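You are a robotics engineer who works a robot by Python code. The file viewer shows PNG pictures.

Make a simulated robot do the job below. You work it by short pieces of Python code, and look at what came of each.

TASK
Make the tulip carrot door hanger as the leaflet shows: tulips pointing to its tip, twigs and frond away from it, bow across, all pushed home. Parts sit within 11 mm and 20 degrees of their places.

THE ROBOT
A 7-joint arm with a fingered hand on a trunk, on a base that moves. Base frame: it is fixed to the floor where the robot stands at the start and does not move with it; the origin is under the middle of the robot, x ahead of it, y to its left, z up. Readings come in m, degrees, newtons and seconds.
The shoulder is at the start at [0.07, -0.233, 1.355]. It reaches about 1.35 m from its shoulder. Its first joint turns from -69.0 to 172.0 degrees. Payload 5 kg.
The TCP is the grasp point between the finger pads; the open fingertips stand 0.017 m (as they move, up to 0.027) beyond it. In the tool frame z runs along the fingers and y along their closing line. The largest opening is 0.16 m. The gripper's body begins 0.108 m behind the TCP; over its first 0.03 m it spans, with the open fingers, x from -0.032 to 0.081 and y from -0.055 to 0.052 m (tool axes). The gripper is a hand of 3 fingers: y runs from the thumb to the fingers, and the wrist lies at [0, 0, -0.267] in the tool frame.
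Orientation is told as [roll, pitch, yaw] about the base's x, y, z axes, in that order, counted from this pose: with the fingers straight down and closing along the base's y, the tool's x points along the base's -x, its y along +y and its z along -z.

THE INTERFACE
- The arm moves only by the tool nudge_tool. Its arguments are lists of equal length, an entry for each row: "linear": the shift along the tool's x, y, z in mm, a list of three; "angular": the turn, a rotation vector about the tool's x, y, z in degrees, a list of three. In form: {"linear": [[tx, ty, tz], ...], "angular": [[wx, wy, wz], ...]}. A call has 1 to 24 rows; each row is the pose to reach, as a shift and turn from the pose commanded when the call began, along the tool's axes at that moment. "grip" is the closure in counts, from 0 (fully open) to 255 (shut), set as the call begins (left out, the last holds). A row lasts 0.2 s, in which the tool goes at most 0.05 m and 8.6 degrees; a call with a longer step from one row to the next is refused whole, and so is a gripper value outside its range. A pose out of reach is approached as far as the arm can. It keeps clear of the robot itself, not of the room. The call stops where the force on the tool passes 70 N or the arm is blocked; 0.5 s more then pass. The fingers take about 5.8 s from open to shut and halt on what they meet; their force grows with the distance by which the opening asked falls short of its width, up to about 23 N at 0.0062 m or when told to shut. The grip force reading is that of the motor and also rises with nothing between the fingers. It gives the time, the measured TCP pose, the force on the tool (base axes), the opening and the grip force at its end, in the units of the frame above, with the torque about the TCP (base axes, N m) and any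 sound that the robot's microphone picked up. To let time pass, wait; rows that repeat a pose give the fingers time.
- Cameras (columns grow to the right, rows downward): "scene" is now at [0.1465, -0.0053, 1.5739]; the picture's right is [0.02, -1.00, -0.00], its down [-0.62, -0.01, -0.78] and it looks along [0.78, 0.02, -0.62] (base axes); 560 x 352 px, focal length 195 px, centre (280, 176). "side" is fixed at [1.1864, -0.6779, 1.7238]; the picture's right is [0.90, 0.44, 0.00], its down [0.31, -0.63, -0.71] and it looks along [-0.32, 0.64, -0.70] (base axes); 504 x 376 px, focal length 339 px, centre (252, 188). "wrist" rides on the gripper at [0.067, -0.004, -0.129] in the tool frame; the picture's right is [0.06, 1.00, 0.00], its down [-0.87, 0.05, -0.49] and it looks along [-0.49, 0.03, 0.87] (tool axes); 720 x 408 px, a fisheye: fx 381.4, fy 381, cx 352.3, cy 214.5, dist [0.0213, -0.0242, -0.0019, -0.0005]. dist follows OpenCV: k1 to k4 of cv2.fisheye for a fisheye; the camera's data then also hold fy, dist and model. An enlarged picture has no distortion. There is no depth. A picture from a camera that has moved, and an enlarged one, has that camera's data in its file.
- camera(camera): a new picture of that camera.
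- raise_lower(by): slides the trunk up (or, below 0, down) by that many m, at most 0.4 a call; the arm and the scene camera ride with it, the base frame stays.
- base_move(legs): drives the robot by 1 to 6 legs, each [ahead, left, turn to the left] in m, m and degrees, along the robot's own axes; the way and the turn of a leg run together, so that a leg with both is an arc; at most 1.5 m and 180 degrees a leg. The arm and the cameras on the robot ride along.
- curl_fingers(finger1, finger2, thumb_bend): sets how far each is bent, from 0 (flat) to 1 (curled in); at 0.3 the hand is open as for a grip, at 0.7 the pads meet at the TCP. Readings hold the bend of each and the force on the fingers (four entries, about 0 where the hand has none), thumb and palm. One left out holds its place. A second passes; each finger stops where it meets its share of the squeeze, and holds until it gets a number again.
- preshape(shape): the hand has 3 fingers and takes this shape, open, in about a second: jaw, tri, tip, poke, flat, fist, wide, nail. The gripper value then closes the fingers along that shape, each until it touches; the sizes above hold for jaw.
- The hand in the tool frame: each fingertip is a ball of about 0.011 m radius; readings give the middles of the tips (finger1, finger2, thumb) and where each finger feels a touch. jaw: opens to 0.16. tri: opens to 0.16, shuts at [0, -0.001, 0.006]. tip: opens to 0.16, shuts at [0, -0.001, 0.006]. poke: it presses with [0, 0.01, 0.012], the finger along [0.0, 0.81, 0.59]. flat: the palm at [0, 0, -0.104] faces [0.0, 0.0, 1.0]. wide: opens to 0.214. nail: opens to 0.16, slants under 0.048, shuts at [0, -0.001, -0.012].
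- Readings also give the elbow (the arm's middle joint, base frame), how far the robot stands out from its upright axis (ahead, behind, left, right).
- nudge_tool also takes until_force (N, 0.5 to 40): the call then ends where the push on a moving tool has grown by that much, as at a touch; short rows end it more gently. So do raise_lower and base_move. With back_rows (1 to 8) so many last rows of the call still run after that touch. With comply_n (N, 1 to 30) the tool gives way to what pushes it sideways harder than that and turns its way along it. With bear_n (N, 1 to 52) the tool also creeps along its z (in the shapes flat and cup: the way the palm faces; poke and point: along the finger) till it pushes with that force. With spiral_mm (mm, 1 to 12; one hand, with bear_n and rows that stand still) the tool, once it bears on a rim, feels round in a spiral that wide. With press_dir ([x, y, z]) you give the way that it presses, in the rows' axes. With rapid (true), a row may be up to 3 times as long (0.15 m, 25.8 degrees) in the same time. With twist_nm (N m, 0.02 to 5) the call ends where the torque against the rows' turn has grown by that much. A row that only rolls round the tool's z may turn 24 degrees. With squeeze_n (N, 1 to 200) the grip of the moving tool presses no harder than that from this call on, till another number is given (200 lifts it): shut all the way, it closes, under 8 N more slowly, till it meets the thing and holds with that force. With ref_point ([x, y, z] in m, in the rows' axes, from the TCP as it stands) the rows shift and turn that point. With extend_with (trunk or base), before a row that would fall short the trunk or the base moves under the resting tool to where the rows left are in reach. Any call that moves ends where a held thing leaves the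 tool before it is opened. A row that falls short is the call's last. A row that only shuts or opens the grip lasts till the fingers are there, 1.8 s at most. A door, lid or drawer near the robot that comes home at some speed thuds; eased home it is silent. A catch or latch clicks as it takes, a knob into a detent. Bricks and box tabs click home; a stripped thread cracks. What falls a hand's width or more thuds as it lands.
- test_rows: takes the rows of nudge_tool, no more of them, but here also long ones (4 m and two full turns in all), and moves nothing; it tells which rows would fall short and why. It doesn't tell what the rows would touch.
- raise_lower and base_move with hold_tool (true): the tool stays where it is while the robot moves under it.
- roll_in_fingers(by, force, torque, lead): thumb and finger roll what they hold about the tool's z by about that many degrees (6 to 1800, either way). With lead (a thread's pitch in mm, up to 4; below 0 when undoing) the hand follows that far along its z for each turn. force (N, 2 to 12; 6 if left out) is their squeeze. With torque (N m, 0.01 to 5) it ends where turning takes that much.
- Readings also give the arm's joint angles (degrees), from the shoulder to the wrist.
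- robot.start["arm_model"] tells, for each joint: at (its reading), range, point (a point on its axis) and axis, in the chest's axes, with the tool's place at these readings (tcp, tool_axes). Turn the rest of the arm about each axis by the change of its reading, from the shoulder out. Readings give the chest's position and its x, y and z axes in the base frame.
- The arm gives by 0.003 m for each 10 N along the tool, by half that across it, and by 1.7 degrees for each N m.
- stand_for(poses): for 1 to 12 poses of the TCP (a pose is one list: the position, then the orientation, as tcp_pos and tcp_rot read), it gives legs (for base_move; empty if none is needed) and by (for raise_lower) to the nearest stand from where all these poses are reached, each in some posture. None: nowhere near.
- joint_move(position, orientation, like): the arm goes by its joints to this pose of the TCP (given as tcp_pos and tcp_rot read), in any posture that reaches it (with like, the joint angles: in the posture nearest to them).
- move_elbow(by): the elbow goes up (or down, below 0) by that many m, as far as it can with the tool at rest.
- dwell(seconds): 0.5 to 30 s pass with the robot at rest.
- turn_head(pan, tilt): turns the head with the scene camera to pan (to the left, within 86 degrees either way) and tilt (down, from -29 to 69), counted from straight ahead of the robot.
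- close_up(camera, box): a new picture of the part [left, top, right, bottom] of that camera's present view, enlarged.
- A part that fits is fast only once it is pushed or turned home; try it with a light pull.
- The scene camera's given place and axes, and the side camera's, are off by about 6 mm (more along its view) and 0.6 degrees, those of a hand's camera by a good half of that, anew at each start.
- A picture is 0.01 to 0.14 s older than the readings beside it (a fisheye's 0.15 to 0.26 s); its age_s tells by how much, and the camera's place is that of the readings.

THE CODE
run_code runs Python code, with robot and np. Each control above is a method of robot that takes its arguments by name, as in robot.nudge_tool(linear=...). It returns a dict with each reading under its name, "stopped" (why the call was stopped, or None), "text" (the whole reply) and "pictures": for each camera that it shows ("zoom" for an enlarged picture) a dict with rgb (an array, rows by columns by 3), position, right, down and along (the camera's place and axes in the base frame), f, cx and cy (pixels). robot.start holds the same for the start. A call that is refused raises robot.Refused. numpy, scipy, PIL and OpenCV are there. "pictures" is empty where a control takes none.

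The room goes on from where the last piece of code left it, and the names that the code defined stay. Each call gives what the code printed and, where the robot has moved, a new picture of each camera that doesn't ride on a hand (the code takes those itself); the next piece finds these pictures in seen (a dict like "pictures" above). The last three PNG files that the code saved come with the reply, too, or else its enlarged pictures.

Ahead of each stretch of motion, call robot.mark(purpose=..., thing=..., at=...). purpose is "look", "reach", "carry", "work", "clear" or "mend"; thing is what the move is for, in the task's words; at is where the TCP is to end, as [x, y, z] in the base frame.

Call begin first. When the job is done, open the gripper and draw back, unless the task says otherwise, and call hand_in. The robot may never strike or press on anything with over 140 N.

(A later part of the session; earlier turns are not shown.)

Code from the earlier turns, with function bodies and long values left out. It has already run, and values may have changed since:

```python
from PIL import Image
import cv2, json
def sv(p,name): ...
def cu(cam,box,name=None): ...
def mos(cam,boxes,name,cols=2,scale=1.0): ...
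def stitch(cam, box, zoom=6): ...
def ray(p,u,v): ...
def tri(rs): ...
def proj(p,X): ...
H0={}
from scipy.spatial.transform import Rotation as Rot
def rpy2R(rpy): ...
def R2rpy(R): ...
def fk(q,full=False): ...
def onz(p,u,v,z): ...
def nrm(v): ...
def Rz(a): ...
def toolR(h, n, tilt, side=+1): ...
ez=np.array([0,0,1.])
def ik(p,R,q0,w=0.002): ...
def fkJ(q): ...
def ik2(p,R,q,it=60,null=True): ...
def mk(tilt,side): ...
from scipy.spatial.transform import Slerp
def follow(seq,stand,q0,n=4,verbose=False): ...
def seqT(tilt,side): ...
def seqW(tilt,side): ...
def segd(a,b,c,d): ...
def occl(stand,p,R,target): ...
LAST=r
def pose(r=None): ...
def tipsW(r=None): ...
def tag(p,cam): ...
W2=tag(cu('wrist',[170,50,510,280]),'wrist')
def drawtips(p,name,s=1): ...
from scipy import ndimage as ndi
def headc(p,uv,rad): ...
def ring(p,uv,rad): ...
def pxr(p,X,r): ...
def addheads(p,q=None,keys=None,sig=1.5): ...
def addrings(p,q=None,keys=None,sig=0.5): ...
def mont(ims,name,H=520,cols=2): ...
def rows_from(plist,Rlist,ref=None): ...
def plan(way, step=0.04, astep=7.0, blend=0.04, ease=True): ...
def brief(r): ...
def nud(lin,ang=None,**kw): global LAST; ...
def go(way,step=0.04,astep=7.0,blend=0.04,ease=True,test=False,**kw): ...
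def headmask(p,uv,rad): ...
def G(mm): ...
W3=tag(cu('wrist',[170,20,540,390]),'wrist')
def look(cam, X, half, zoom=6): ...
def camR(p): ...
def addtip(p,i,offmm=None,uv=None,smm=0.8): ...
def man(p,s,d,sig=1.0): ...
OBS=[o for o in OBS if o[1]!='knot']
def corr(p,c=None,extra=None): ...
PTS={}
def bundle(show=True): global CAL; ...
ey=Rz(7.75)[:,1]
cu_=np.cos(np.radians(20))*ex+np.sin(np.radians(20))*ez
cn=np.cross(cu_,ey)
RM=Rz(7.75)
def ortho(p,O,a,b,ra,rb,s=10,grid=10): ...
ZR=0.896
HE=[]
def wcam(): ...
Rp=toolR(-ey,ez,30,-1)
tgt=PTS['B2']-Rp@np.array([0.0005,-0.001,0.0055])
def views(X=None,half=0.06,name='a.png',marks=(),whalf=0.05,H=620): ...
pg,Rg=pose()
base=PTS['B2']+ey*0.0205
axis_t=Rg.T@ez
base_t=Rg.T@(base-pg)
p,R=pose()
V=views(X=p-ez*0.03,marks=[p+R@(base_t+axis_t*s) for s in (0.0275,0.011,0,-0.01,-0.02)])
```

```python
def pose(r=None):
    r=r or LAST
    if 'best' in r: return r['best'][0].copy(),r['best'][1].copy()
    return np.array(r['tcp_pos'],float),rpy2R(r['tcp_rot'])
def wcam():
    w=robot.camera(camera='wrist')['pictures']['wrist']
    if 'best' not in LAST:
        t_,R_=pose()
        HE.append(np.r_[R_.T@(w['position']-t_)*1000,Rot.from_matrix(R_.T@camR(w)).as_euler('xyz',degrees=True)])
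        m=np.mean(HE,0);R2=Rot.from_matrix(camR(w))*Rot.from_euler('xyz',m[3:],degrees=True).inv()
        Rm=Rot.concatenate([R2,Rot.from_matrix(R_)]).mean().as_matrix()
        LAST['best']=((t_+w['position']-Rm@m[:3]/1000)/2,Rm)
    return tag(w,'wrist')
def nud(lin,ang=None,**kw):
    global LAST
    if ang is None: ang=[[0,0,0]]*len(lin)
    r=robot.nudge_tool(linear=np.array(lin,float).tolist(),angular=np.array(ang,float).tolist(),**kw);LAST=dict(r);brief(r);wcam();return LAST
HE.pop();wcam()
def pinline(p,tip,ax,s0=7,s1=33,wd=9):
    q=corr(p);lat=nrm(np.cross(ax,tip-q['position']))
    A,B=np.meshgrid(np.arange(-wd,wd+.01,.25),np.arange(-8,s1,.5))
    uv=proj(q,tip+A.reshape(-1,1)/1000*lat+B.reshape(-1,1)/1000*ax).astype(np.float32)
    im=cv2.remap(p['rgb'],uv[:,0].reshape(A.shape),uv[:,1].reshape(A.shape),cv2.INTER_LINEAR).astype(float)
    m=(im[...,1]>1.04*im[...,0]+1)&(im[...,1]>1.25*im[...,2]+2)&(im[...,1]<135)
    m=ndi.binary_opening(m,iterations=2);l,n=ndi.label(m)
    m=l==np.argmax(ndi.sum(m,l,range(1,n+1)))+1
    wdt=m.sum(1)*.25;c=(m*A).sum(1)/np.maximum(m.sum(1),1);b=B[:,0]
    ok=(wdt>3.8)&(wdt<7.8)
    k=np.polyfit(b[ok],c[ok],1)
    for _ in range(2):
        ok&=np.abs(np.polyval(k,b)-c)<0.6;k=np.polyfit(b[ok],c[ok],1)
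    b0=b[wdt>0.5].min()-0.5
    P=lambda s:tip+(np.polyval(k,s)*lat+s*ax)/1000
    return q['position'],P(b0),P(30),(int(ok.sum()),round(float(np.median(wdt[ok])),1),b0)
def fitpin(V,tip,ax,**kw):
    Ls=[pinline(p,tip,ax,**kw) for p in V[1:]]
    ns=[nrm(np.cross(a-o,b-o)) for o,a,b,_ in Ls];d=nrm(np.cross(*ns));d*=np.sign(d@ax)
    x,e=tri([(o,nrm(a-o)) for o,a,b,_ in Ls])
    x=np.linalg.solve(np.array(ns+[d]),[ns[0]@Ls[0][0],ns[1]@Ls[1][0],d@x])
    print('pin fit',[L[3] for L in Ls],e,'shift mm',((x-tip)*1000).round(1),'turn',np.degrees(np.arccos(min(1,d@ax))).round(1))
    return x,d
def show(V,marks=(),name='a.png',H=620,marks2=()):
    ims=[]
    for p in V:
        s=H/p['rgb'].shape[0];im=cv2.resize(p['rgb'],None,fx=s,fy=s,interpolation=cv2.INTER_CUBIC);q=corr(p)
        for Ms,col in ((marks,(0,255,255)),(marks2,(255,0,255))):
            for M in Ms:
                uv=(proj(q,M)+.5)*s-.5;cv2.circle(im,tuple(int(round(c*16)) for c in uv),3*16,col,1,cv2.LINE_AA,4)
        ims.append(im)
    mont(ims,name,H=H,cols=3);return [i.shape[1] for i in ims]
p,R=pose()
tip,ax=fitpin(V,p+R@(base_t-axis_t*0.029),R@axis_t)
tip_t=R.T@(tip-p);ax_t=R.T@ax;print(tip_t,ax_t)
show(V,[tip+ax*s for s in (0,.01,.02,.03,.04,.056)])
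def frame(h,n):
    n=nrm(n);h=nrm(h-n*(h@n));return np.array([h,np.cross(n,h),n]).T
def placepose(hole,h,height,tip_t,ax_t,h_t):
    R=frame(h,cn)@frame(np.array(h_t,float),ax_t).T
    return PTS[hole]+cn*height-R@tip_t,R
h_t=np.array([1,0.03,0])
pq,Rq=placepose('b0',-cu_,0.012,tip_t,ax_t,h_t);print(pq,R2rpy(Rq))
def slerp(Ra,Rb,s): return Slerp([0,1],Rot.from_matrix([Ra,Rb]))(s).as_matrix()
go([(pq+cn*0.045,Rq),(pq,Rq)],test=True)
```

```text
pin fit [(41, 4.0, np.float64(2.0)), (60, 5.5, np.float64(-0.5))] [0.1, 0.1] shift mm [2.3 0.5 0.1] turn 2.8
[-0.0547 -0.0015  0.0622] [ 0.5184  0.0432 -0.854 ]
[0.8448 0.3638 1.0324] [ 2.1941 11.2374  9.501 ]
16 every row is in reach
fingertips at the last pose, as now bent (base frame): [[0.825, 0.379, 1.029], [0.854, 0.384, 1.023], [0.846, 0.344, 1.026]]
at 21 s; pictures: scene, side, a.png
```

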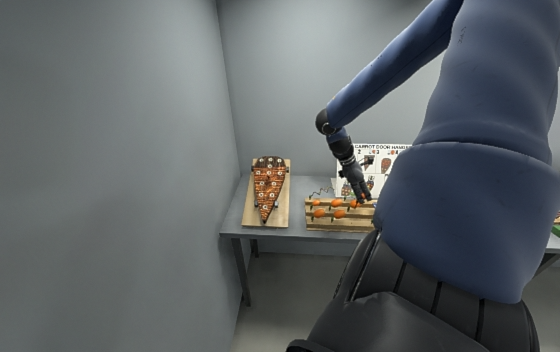

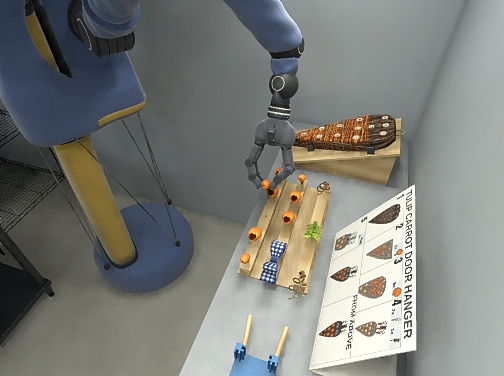

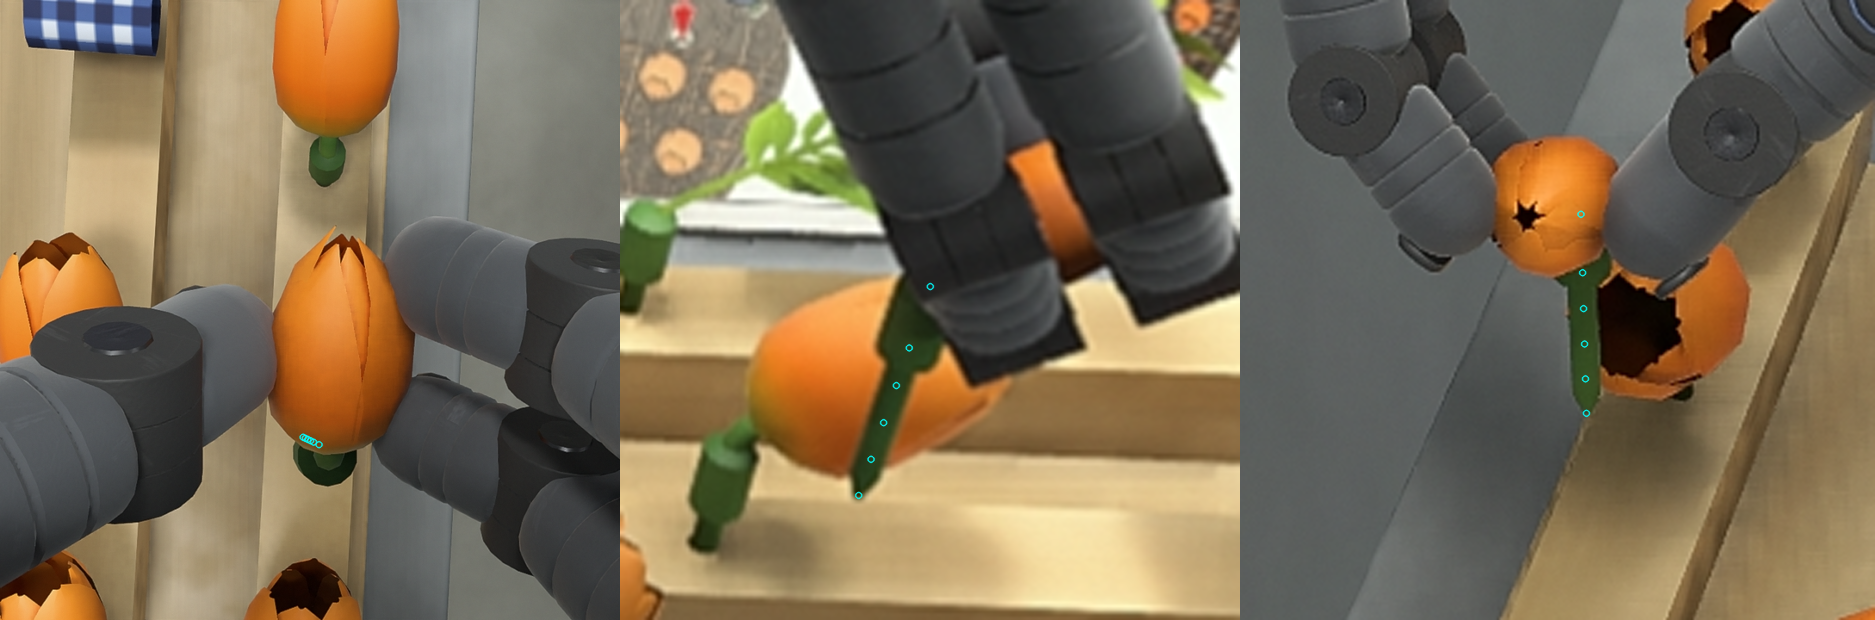

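```python
go([([0.89,0.05,1.088],slerp(R,Rq,0.25)),(pq+cn*0.045,Rq),(pq,Rq)],blend=0.03)
p,R=pose();tip=p+R@tip_t;ax=R@ax_t
V=views(X=PTS['b0']+cn*0.035,marks=[tip+ax*s for s in (0,.02,.04,.056)]+[PTS['b0']])
print((tip-PTS['b0'])@np.array([cu_,ey,cn]).T*1000)
W4=tag(cu('wrist',[170,30,548,408]),'wrist');show([W4],[PTS[k] for k in H0],'b.png',H=900)
```

```text
clock 24.3; tcp_pos [0.8422, 0.3633, 1.0313]; tcp_rot [2.0, 11.4, 9.6]; wrist_force [0.0, 0.1, 0.7]; moment [0.0, 0.0, -0.04]; finger_gap 0.0188; grip_force 22.8; finger forces [9.5, 10.1, 0.0, 0.0, 20.3, 0.0]; fingertips [[0.0149, 0.0188, 0.0067], [-0.0146, 0.0192, 0.0059], [0.0, -0.0189, 0.0036]]; joint angles [-26.2, 118.3, 8.2, 115.3, -58.3, 25.2, 92.3] | stopped None ['touch: [[0.0109, 0.012, 0.0073], [-0.011, 0.0126, 0.0061], [0.0002, -0.0107, 0.0034]]', "joints allow a turn about the tool's z of: [80.0, -270.0]"]
   err mm [-2.  -0.5 -1.2] deg [-0.2  0.1  0.2]
[-2.6299 -0.3385 11.5421]
at 24 s; pictures: scene, side, a.png, b.png
```

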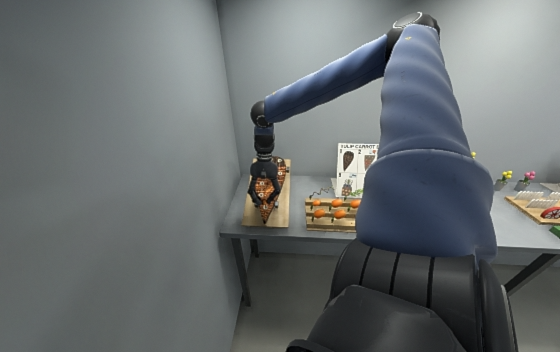

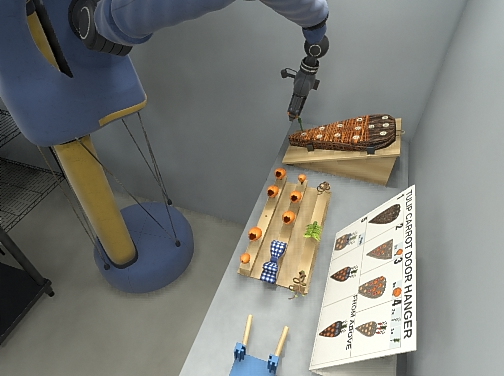

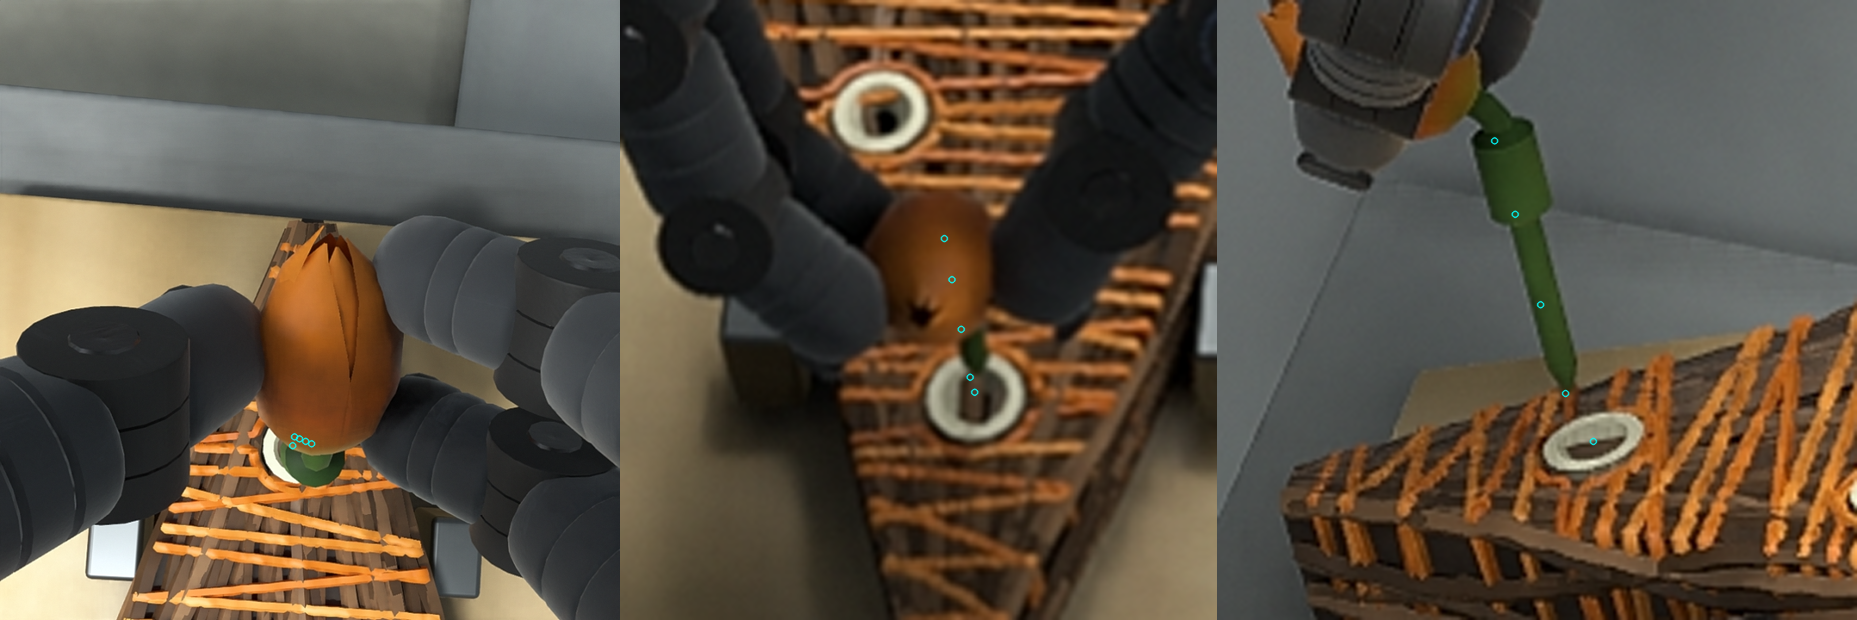

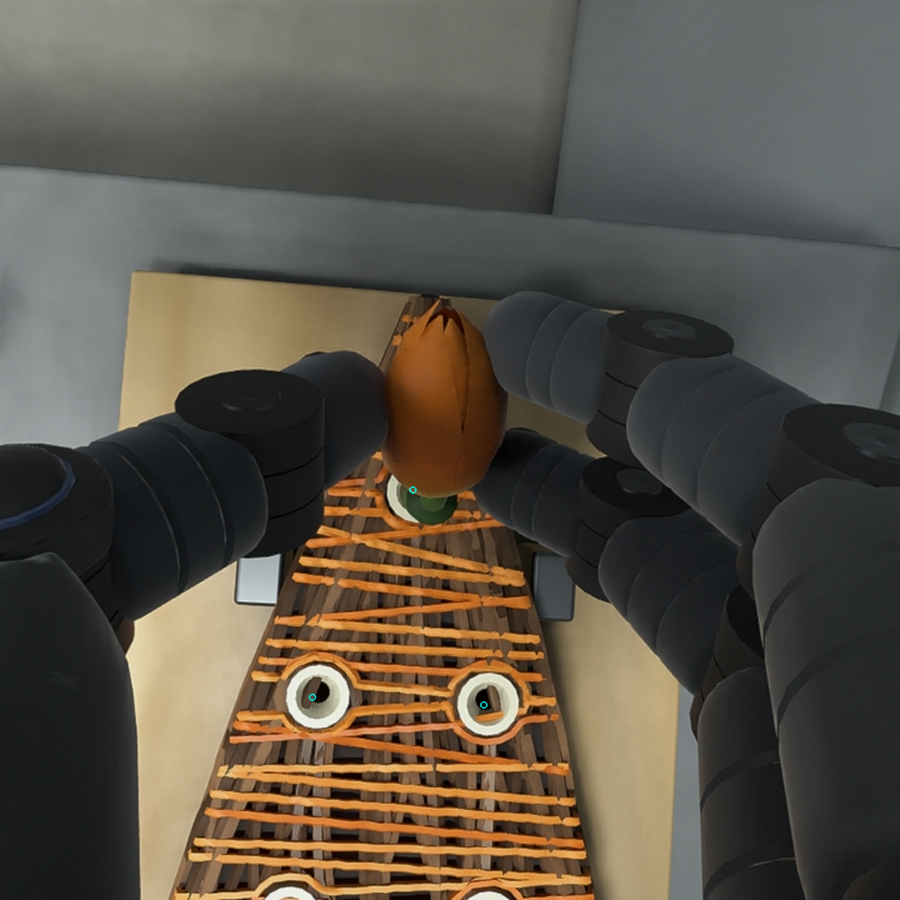

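```python
addrings(W4,corr(W4),['bL','bR'],1.0) if False else None
for k in ('bL','bR'):
    uv,h=ring(W4,proj(corr(W4),PTS[k]),pxr(W4,PTS[k],0.014));OBS.append((W4,k,uv,1.0))
bundle(False)
CF=np.array([cu_,ey,cn]).T
def unm(V,i,uv,H=620):
    x0=sum(int(round(p['rgb'].shape[1]*H/p['rgb'].shape[0])) for p in V[:i]);s=H/V[i]['rgb'].shape[0]
    return (np.array([uv[0]-x0,uv[1]])+.5)/s-.5
def reltip(V,hole,uvs,uvd,ref=None):
    rs=[]
    for i,uv in ((1,uvs),(2,uvd)):
        q=corr(V[i]);b=np.zeros(2)
        if i==1:
            X=PTS[ref or hole];c,_=ring(V[i],proj(q,X),pxr(q,X,0.014));b=c-proj(q,X);print('scene bias px',b.round(2))
        rs.append(ray(q,*(unm(V,i,uv)-b)))
    x,e=tri(rs);o=CF.T@(x-PTS[hole])*1000;print('tip rel',o.round(1),e);return o
o=reltip(V,'b0',(977,376),(1573,392),ref='bL')
def state(hole):
    p,R=pose();o=CF.T@(p+R@tip_t-PTS[hole])*1000;F=np.array(LAST.get('mean force',LAST['wrist_force']))
    print('   tip rel',o.round(1),'F(u,l,n)',(CF.T@F).round(1),'M',(CF.T@np.array(LAST['moment'])).round(2));return o
p,R=pose();tip_t=R.T@(PTS['b0']+CF@o/1000-p);print(tip_t)
def cmove(ds,**kw):
    R=pose()[1];return nud([R.T@CF@np.array(d,float) for d in ds],**kw)
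if np.abs(o[:2]).max()<3:
    cmove([[-o[0]*.6,-o[1]*.6,-3],[-o[0],-o[1],-7]]+[[-o[0],-o[1],-d] for d in np.arange(12,o[2]+43,5)],until_force=4)
    state('b0')
    p,R=pose();tip=p+R@tip_t;ax=R@ax_t
    V=views(X=PTS['b0']+cn*0.025,marks=[tip+ax*s for s in (0,.02,.04,.056)]+[PTS['b0']])
```

```text
{'scene': [-3.29, 2.18, 13.26, -0.19, -0.22, 0.08], 'side': [3.18, 6.27, -0.86, -0.02, -0.16, 0.01], 'wrist': [-1.83, -1.49, -1.14, 0.33, 0.37, -0.04]} [2.22 2.38 1.31 0.16 0.14 0.11 2.42 2.68 2.31 0.15 0.14 0.13 0.7  0.68 0.97 0.14 0.14 0.14]
[('scene', 0.5), ('side', 0.1), ('scene', 0.1), ('scene', 0.4), ('side', 0.3), ('wrist', 0.3), ('wrist', 0.6), ('wrist', 0.1), ('side', 0.8), ('side', 0.6), ('scene', 1.1)]
scene bias px [0.4  1.02]
tip rel [-1.1 -1.2 11.7] [0.5, 0.5]
[-0.0563 -0.0012  0.0619]
clock 27.2; tcp_pos [0.8614, 0.3667, 0.9852]; tcp_rot [2.2, 11.4, 9.6]; wrist_force [-2.5, 0.6, -0.1]; moment [-0.01, 0.0, 0.04]; finger_gap 0.0184; grip_force 23.0; finger forces [10.2, 9.6, 0.1, 0.0, 19.3, 0.0]; fingertips [[0.0157, 0.0182, 0.0063], [-0.0146, 0.0192, 0.0059], [-0.0003, -0.0196, 0.0037]]; joint angles [-32.3, 118.0, 8.9, 112.4, -54.8, 23.1, 90.5] | stopped stopped in row 11: the force on the tool changed by as much as was asked; the commanded pose now lies on the row's line, as far along as the tool got ['touch: [[0.0116, 0.0117, 0.0064], [-0.0112, 0.0137, 0.0059], [0.0, -0.0112, 0.0033]]', "joints allow a turn about the tool's z of: [80.0, -270.0]", 'heard: snap', "stopped in row 11: the force on the tool changed by as much as was asked; the commanded pose now lies on the row's line, as far along as the tool got"]
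   tip rel [  0.4  -0.1 -37.7] F(u,l,n) [-2.3  0.9  0.7] M [0.   0.   0.04]
at 27 s; pictures: scene, side, a.png
```

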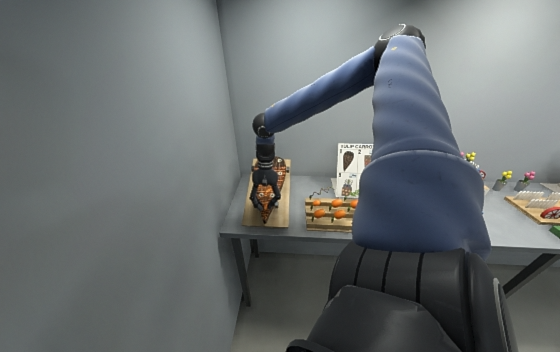

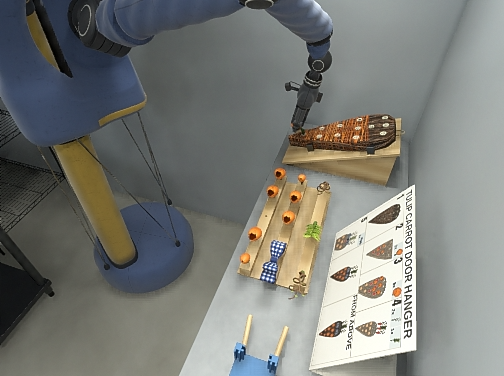

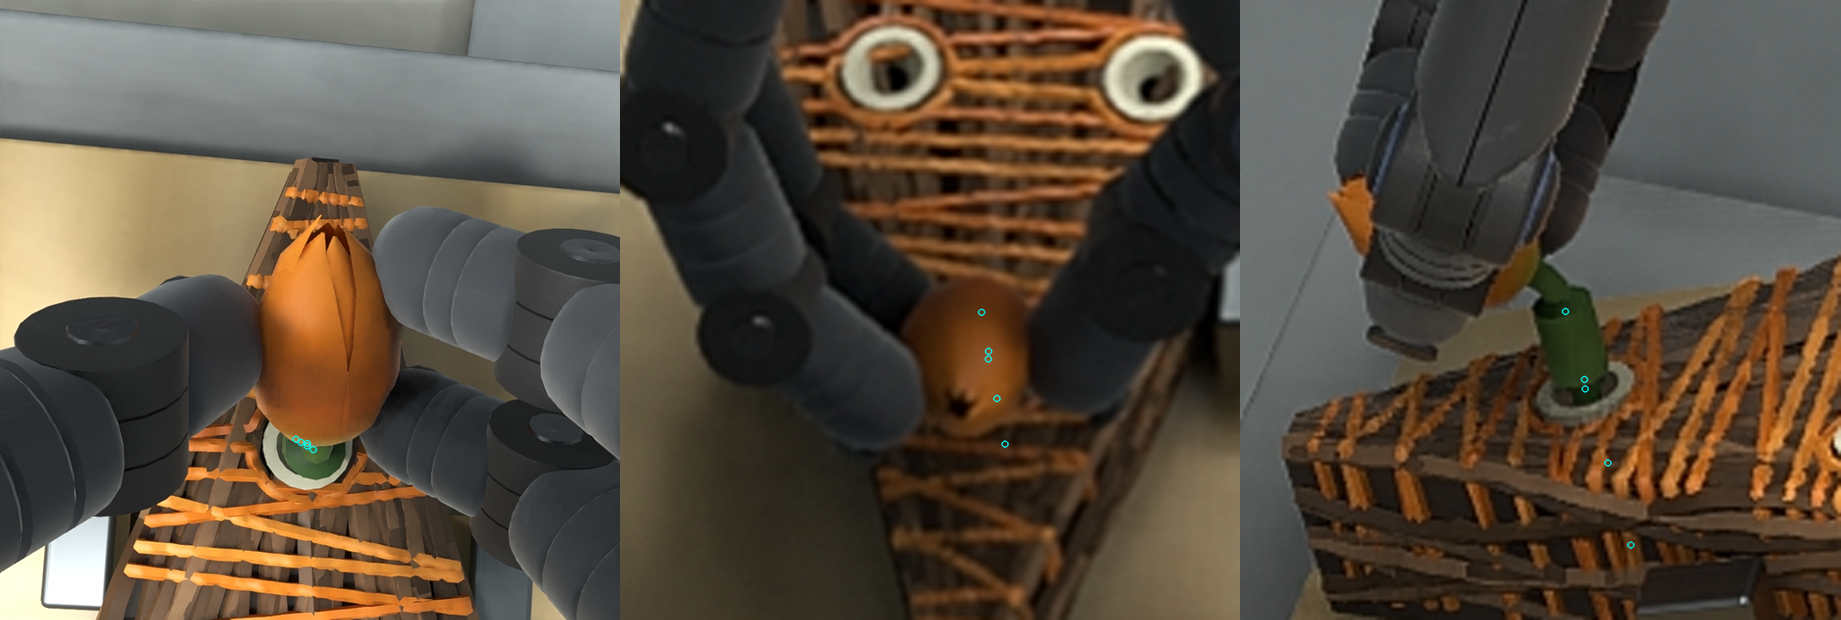

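```python
robot.mark(purpose='work',thing='tulip bud',at=pose()[0].tolist())
cmove([[0,0,-d] for d in (1.2,2.4,3.6,4.8,6,7.2)],until_force=7);state('b0')
p,R=pose();V=views(X=PTS['b0']+cn*0.025,marks=[PTS['b0']])
```

```text
clock 28.5; tcp_pos [0.8614, 0.3665, 0.9851]; tcp_rot [2.2, 11.4, 9.8]; wrist_force [-3.6, 1.4, 2.3]; moment [0.07, 0.02, 0.04]; finger_gap 0.0184; grip_force 22.9; finger forces [11.1, 9.9, 0.1, 0.0, 19.4, 0.0]; fingertips [[0.0157, 0.0182, 0.0063], [-0.0146, 0.0192, 0.0059], [-0.0003, -0.0196, 0.0037]]; joint angles [-32.3, 117.9, 8.8, 112.4, -54.8, 23.1, 90.4] | stopped stopped in row 4: the force on the tool changed by as much as was asked; the commanded pose now lies on the row's line, as far along as the tool got ['touch: [[0.0113, 0.0119, 0.007], [-0.0115, 0.0133, 0.0061], [-0.0003, -0.0107, 0.0022]]', "joints allow a turn about the tool's z of: [80.0, -270.0]", "stopped in row 4: the force on the tool changed by as much as was asked; the commanded pose now lies on the row's line, as far along as the tool got"]
   tip rel [  0.4  -0.2 -37.8] F(u,l,n) [-2.4  1.9  3.3] M [0.08 0.01 0.01]
at 28 s; pictures: scene, side, a.png
```

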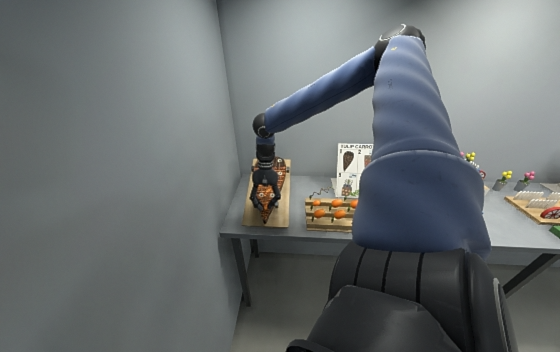

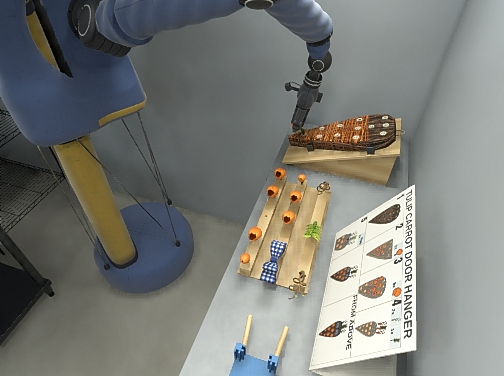

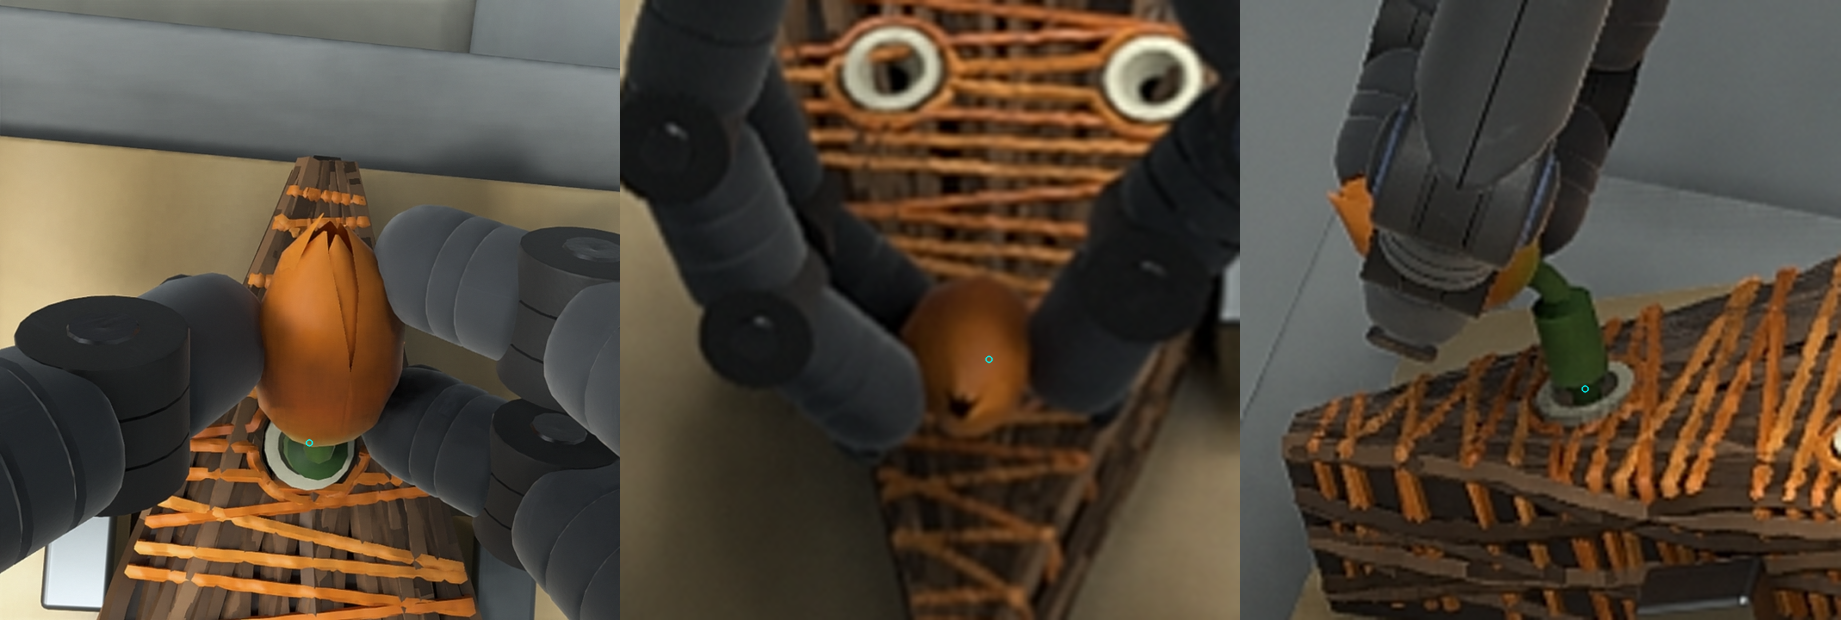

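```python
cmove([[0,0,d] for d in (0.7,1.4,2.0)]);state('b0')
```

```text
clock 29.1; tcp_pos [0.8615, 0.3665, 0.9852]; tcp_rot [2.2, 11.4, 9.8]; wrist_force [-2.9, 2.2, -0.2]; moment [0.03, -0.02, -0.02]; finger_gap 0.0184; grip_force 23.1; finger forces [10.8, 10.0, 0.1, 0.0, 19.0, 0.0]; fingertips [[0.0157, 0.0182, 0.0063], [-0.0146, 0.0192, 0.0059], [-0.0003, -0.0196, 0.0037]]; joint angles [-32.2, 117.9, 8.8, 112.4, -54.8, 23.1, 90.4] | stopped None ['touch: [[0.0103, 0.0124, 0.0074], [-0.0106, 0.0133, 0.006], [0.0005, -0.0115, 0.0033]]', "joints allow a turn about the tool's z of: [80.0, -270.0]"]
   tip rel [  0.6  -0.2 -37.8] F(u,l,n) [-2.5  2.6  0.7] M [ 0.02 -0.02 -0.03]
at 29 s; pictures: scene, side
```

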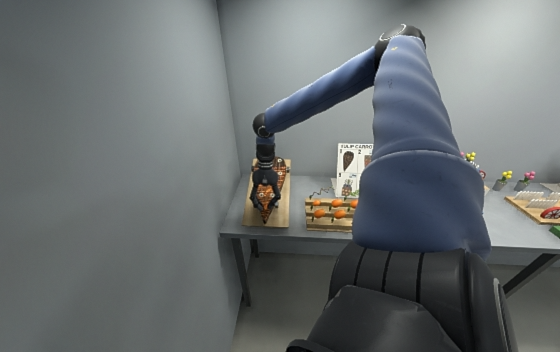

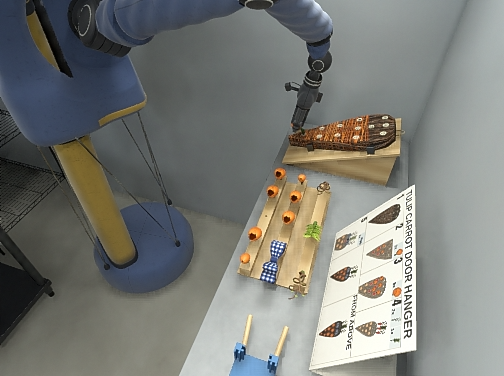

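```python
cmove([[0,0,d] for d in (0.8,1.6,2.4,2.4,2.4)]);state('b0')
```

```text
clock 30.2; tcp_pos [0.8613, 0.3663, 0.9855]; tcp_rot [2.2, 11.4, 9.7]; wrist_force [0.9, 3.6, -6.1]; moment [0.07, -0.04, 0.02]; finger_gap 0.0177; grip_force 23.5; finger forces [9.6, 11.1, 0.0, 0.0, 18.4, 0.0]; fingertips [[0.0157, 0.0182, 0.0063], [-0.0146, 0.0192, 0.0059], [-0.0003, -0.0196, 0.0037]]; joint angles [-31.9, 117.9, 8.8, 112.6, -54.9, 23.0, 90.6] | stopped None ['mean force: [0.45, 3.91, -6.13]', 'touch: [[0.0112, 0.0116, 0.0072], [-0.0108, 0.0132, 0.0062], [0.0, -0.0109, 0.0034]]', "joints allow a turn about the tool's z of: [80.0, -270.0]"]
   tip rel [  0.5  -0.4 -37.5] F(u,l,n) [-1.2  3.8 -6.1] M [ 0.07 -0.05 -0.  ]
at 30 s; pictures: scene, side
```

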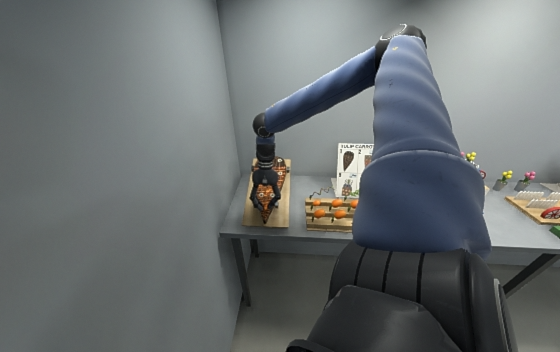

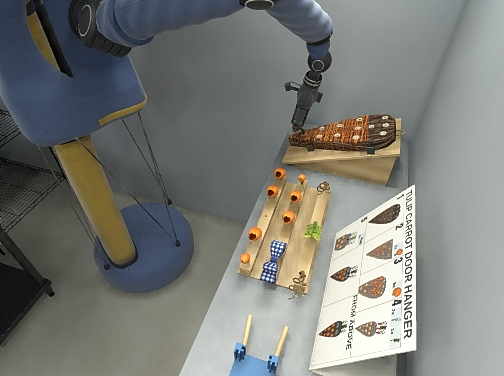

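```python
p,R=pose()
robot.mark(purpose='clear',thing='tulip bud',at=(p-R[:,2]*0.05).tolist())
cmove([[0,0.5,-2]]*2,grip=G(34))
p,R=pose()
Rp=toolR(-ey,ez,30,-1)
OFFB=np.array([0.0012,0.0003,0.0055])
g=PTS['B1']-Rp@OFFB
robot.mark(purpose='reach',thing='tulip bud',at=g.tolist())
go([(p-R[:,2]*0.05,R),([0.92,0.24,1.06],slerp(R,Rp,0.7)),(g-Rp[:,2]*0.075,Rp),(g-Rp[:,2]*0.04,Rp)],blend=0.03)
V=views(X=PTS['B1']+ez*0.02,half=0.09,marks=list(tipsW())+[PTS['B1']],whalf=0.07)
Vb=[look('scene',PTS['b0']+cn*0.025,0.06),look('side',PTS['b0']+cn*0.025,0.06)];show(Vb,[PTS['b0']+cn*0.0385-cu_*0.0205,PTS['b0']+cn*0.049-cu_*0.039],'b.png')
```

```text
clock 31.1; tcp_pos [0.8606, 0.3665, 0.9871]; tcp_rot [2.1, 11.4, 9.8]; wrist_force [0.2, 0.0, 1.2]; moment [-0.02, 0.0, 0.02]; finger_gap 0.0319; grip_force 0.1; finger forces [0.0, 0.0, 0.1, 0.0, 0.0, 0.0]; fingertips [[0.0156, 0.0245, 0.006], [-0.0148, 0.0256, 0.0061], [0.0004, -0.026, 0.0038]]; joint angles [-32.1, 118.0, 8.8, 112.4, -55.0, 23.2, 90.5] | stopped None ["joints allow a turn about the tool's z of: [80.0, -270.0]"]
clock 35.0; tcp_pos [0.9675, 0.1624, 0.9817]; tcp_rot [-0.2, 29.8, 97.5]; wrist_force [-0.5, 0.0, 0.4]; moment [0.0, -0.01, 0.01]; finger_gap 0.0347; grip_force 0.1; finger forces [0.0, 0.1, 0.0, 0.0, 0.0, 0.1]; fingertips [[0.0151, 0.0282, 0.0064], [-0.0162, 0.0277, 0.0057], [0.0001, -0.0287, 0.0037]]; joint angles [-35.6, 131.0, -8.3, 110.6, -64.0, 15.5, -2.9] | stopped None ["joints allow a turn about the tool's z of: [180.0, -170.0]"]
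   err mm [ 0.3 -1.5 -1. ] deg [ 0.2 -0.2 -0.1]
at 35 s; pictures: scene, side, a.png, b.png
```

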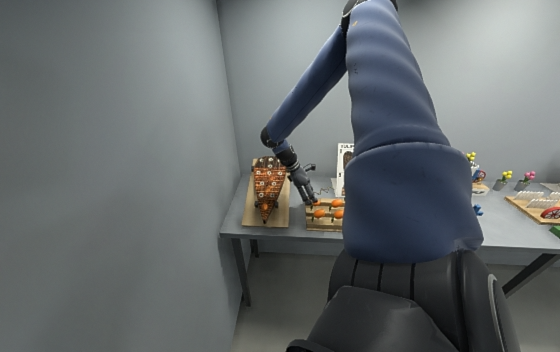

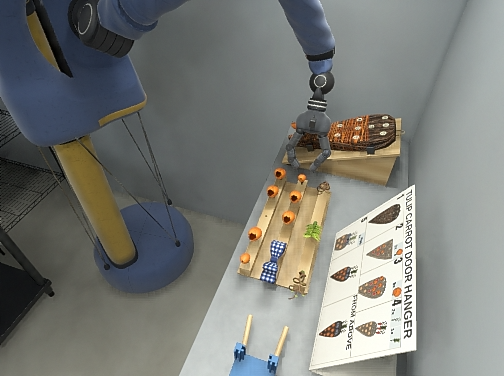

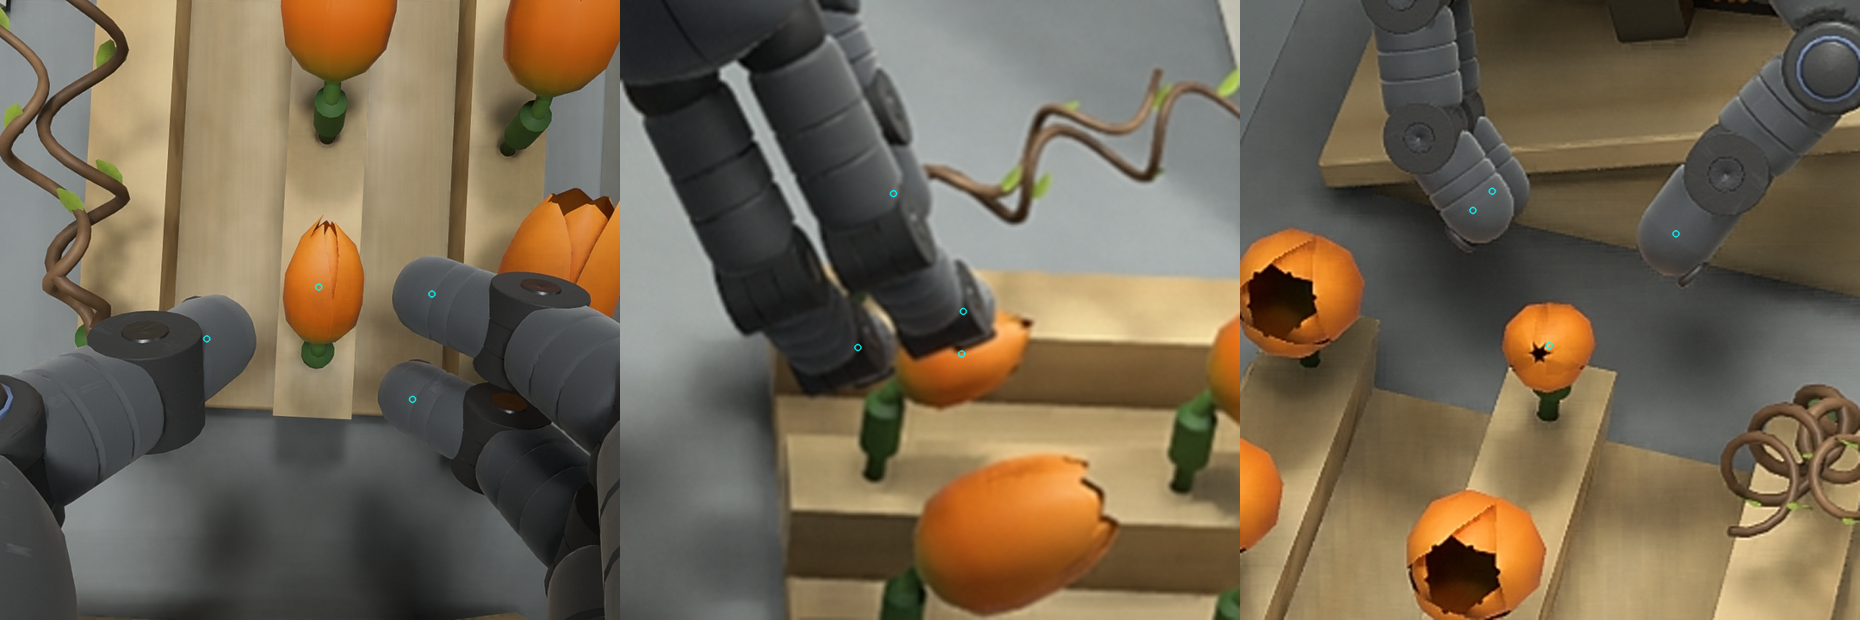

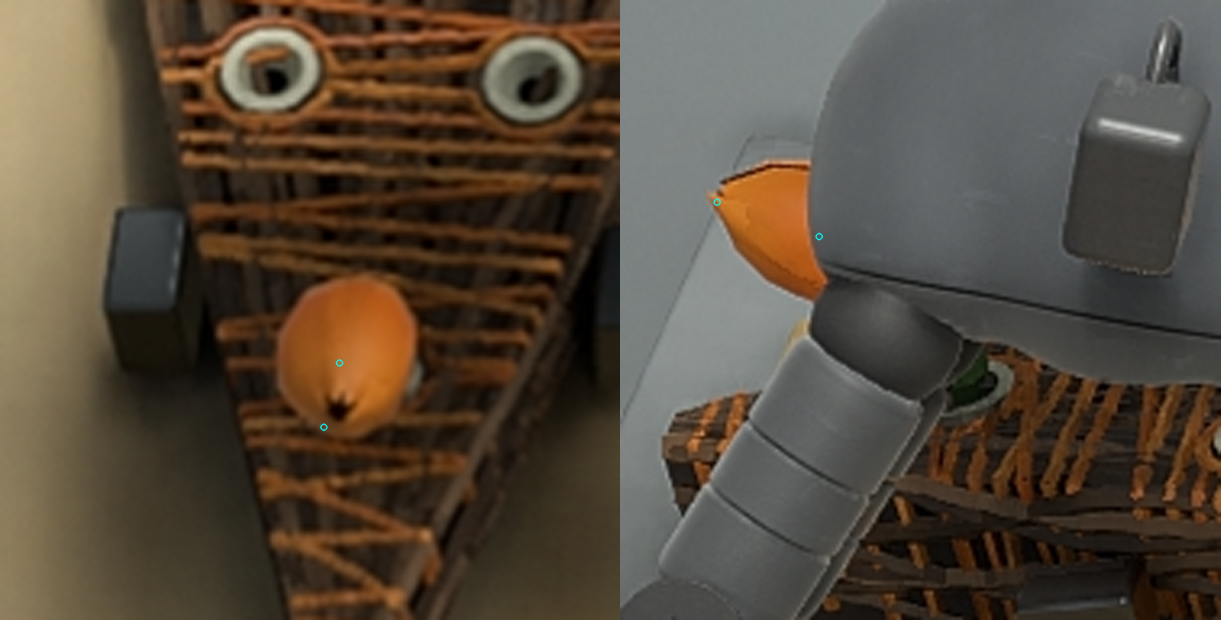

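```python
p,R=pose()
Dg=look('side',p-R[:,2]*0.04,0.11)
Image.fromarray(np.hstack([ortho(Dg,p+R[:,0]*0.026,-R[:,1],-R[:,2],(-90,0),(-25,110),s=6),ortho(Dg,p+R[:,0]*0.014,-R[:,1],-R[:,2],(0,95),(-25,110),s=6)])).save('b.png')
WB1=V[0]
def localhead(W,k,add=True):
    q=corr(W);rad=pxr(q,PTS[k],0.04 if k[0]=='T' else 0.03)
    uv,h=headc(W,proj(q,PTS[k]),rad)
    if add: OBS.append((W,k,uv,pxr(q,PTS[k],0.0006)))
    X=onz(q,*uv,PTS[k][2]);print('local-global mm',(RM.T@(X-PTS[k])*1000).round(1));return X
X=localhead(V[0],'B1')
g=(X*0.8+PTS['B1']*0.2)-Rp@OFFB
go([(g,Rp)],step=0.02)
nud([[0,0,0]],grip=255)
pg,Rg=pose()
V=views(marks=list(tipsW())+[X])
```

```text
local-global mm [-1.7 -0.9  0. ]
clock 36.4; tcp_pos [0.9674, 0.1451, 0.9467]; tcp_rot [-0.1, 29.9, 97.6]; wrist_force [0.7, 0.6, 0.7]; moment [0.01, 0.02, -0.01]; finger_gap 0.0347; grip_force 0.1; finger forces [0.0, 0.0, 0.1, 0.0, 0.1, 0.0]; fingertips [[0.0151, 0.0282, 0.0064], [-0.0162, 0.0277, 0.0057], [0.0001, -0.0287, 0.0037]]; joint angles [-37.8, 128.9, -8.9, 110.4, -62.5, 12.7, -2.8] | stopped None ["joints allow a turn about the tool's z of: [180.0, -170.0]"]
   err mm [-0.2  1.5 -0.2] deg [ 0.1 -0.1 -0.1]
clock 37.8; tcp_pos [0.968, 0.1448, 0.9473]; tcp_rot [0.0, 29.9, 97.6]; wrist_force [1.3, 0.4, 0.6]; moment [-0.05, 0.07, -0.05]; finger_gap 0.019; grip_force 23.4; finger forces [9.3, 8.2, 0.0, 0.1, 20.1, 0.1]; fingertips [[0.0148, 0.0197, 0.0058], [-0.0148, 0.02, 0.0059], [0.0011, -0.0192, 0.0046]]; joint angles [-37.8, 128.9, -8.9, 110.3, -62.5, 12.8, -2.8] | stopped None ['mean force: [0.41, -0.01, 0.06]', 'touch: [[0.0114, 0.013, 0.0054], [-0.01, 0.0138, 0.0063], [-0.0013, -0.0097, 0.0026]]', "joints allow a turn about the tool's z of: [180.0, -170.0]"]
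at 38 s; pictures: scene, side, b.png, a.png
```

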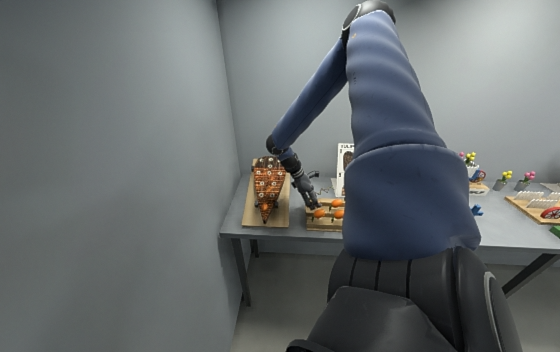

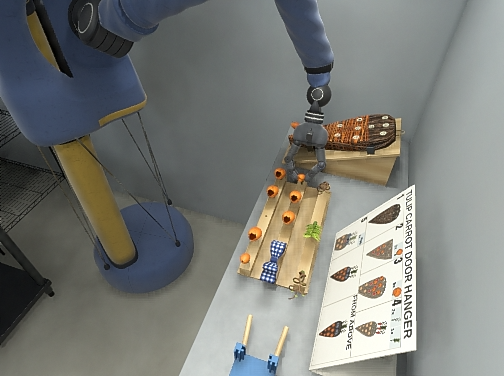

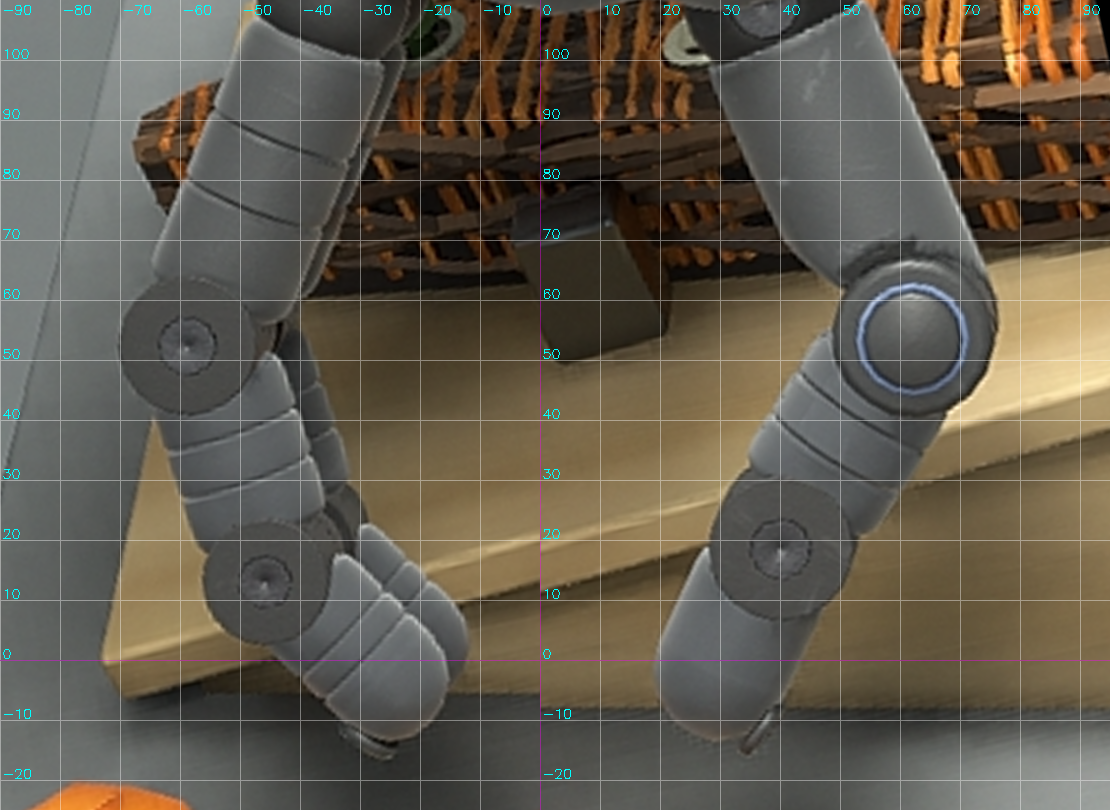

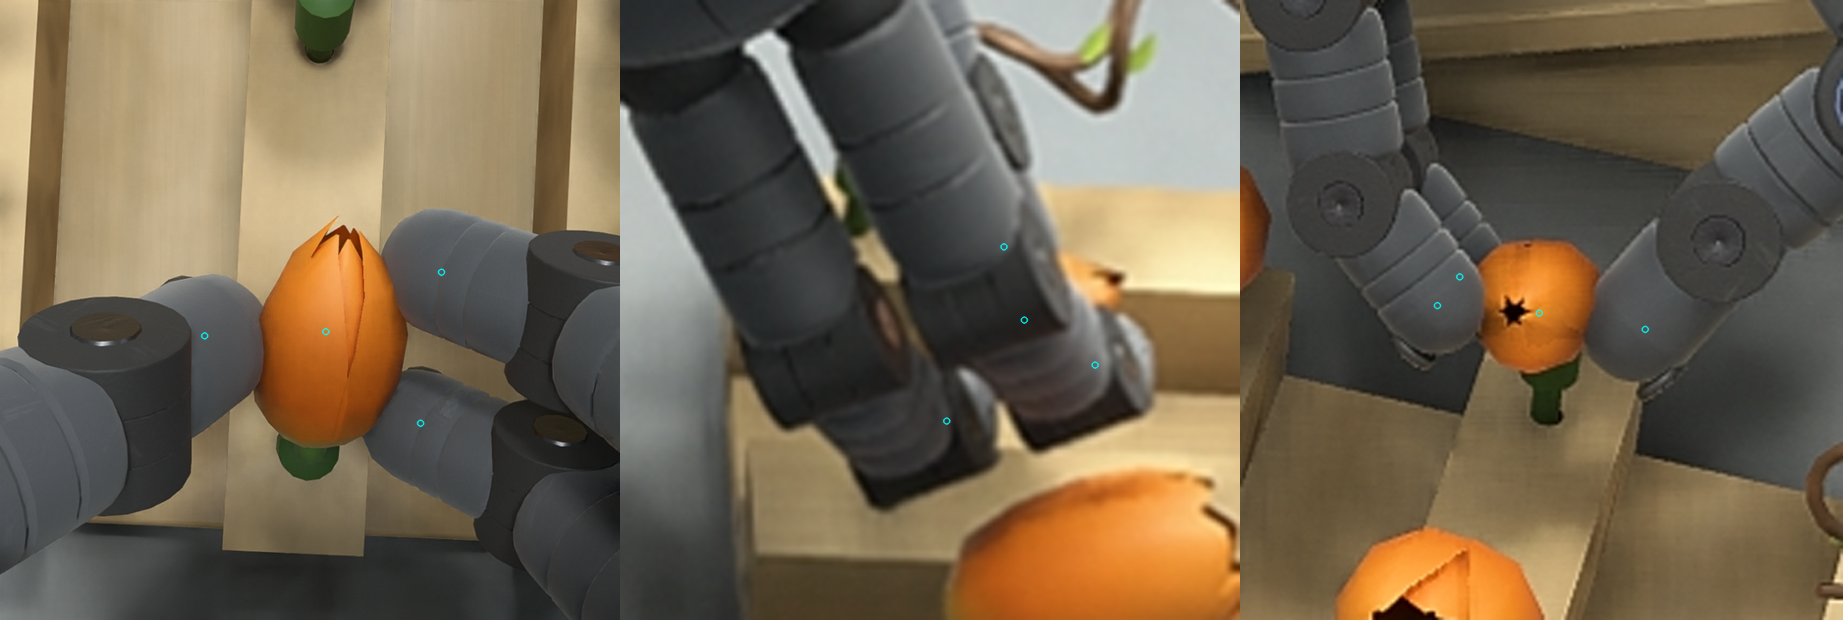

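```python
def liftfit(X,hc,hh,up=0.105,lift_in=0.002):
    global tip_t,ax_t,V,h_t
    pg,Rg=pose()
    tip0=X+ey*hc-ez*(hh+0.029-lift_in);t0=Rg.T@(tip0-pg);a0=Rg.T@ez
    go([(pg+ez*0.035,Rg),(pg+ez*up,Rg)],step=0.02,blend=0.0)
    p,R=pose();V=views(X=p-ez*0.03)
    tip,ax=fitpin(V,p+R@t0,R@a0);tip,ax=fitpin(V,tip,ax)
    tip_t=R.T@(tip-p);ax_t=R.T@ax;print('in hand',tip_t,ax_t)
    show(V,[tip+ax*s for s in (0,.01,.02,.03,.04,.056)])
robot.mark(purpose='carry',thing='tulip bud',at=(PTS['bR']+cn*0.042-cu_*0.016).tolist())
liftfit(X,0.0205,0.0475)
```

```text
clock 39.6; tcp_pos [0.9687, 0.1461, 1.0536]; tcp_rot [-0.2, 29.8, 97.6]; wrist_force [-0.8, 1.1, 0.1]; moment [-0.01, -0.02, 0.01]; finger_gap 0.0189; grip_force 23.0; finger forces [10.3, 9.0, 0.0, 0.1, 20.0, 0.0]; fingertips [[0.0148, 0.0197, 0.0058], [-0.0148, 0.02, 0.0059], [0.0011, -0.0192, 0.0046]]; joint angles [-26.1, 133.3, -13.3, 112.6, -66.7, 19.1, -6.7] | stopped None ['touch: [[0.0116, 0.0135, 0.0077], [-0.0103, 0.0136, 0.0064], [-0.0011, -0.0099, 0.0028]]', "joints allow a turn about the tool's z of: [180.0, -170.0]"]
   err mm [0.1 1.4 1.5] deg [ 0.  -0.1  0. ]
pin fit [(20, 5.2, np.float64(-7.0)), (61, 5.8, np.float64(-1.0))] [0.8, 0.8] shift mm [ 2.3  6.3 -7.5] turn 10.5
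pin fit [(14, 5.5, np.float64(-8.5)), (53, 5.8, np.float64(2.0))] [0.4, 0.4] shift mm [-1.7  6.1 -4.8] turn 10.5
in hand [-0.0689 -0.0008  0.0646] [ 0.7726 -0.0106 -0.6348]
at 40 s; pictures: scene, side, a.png
```

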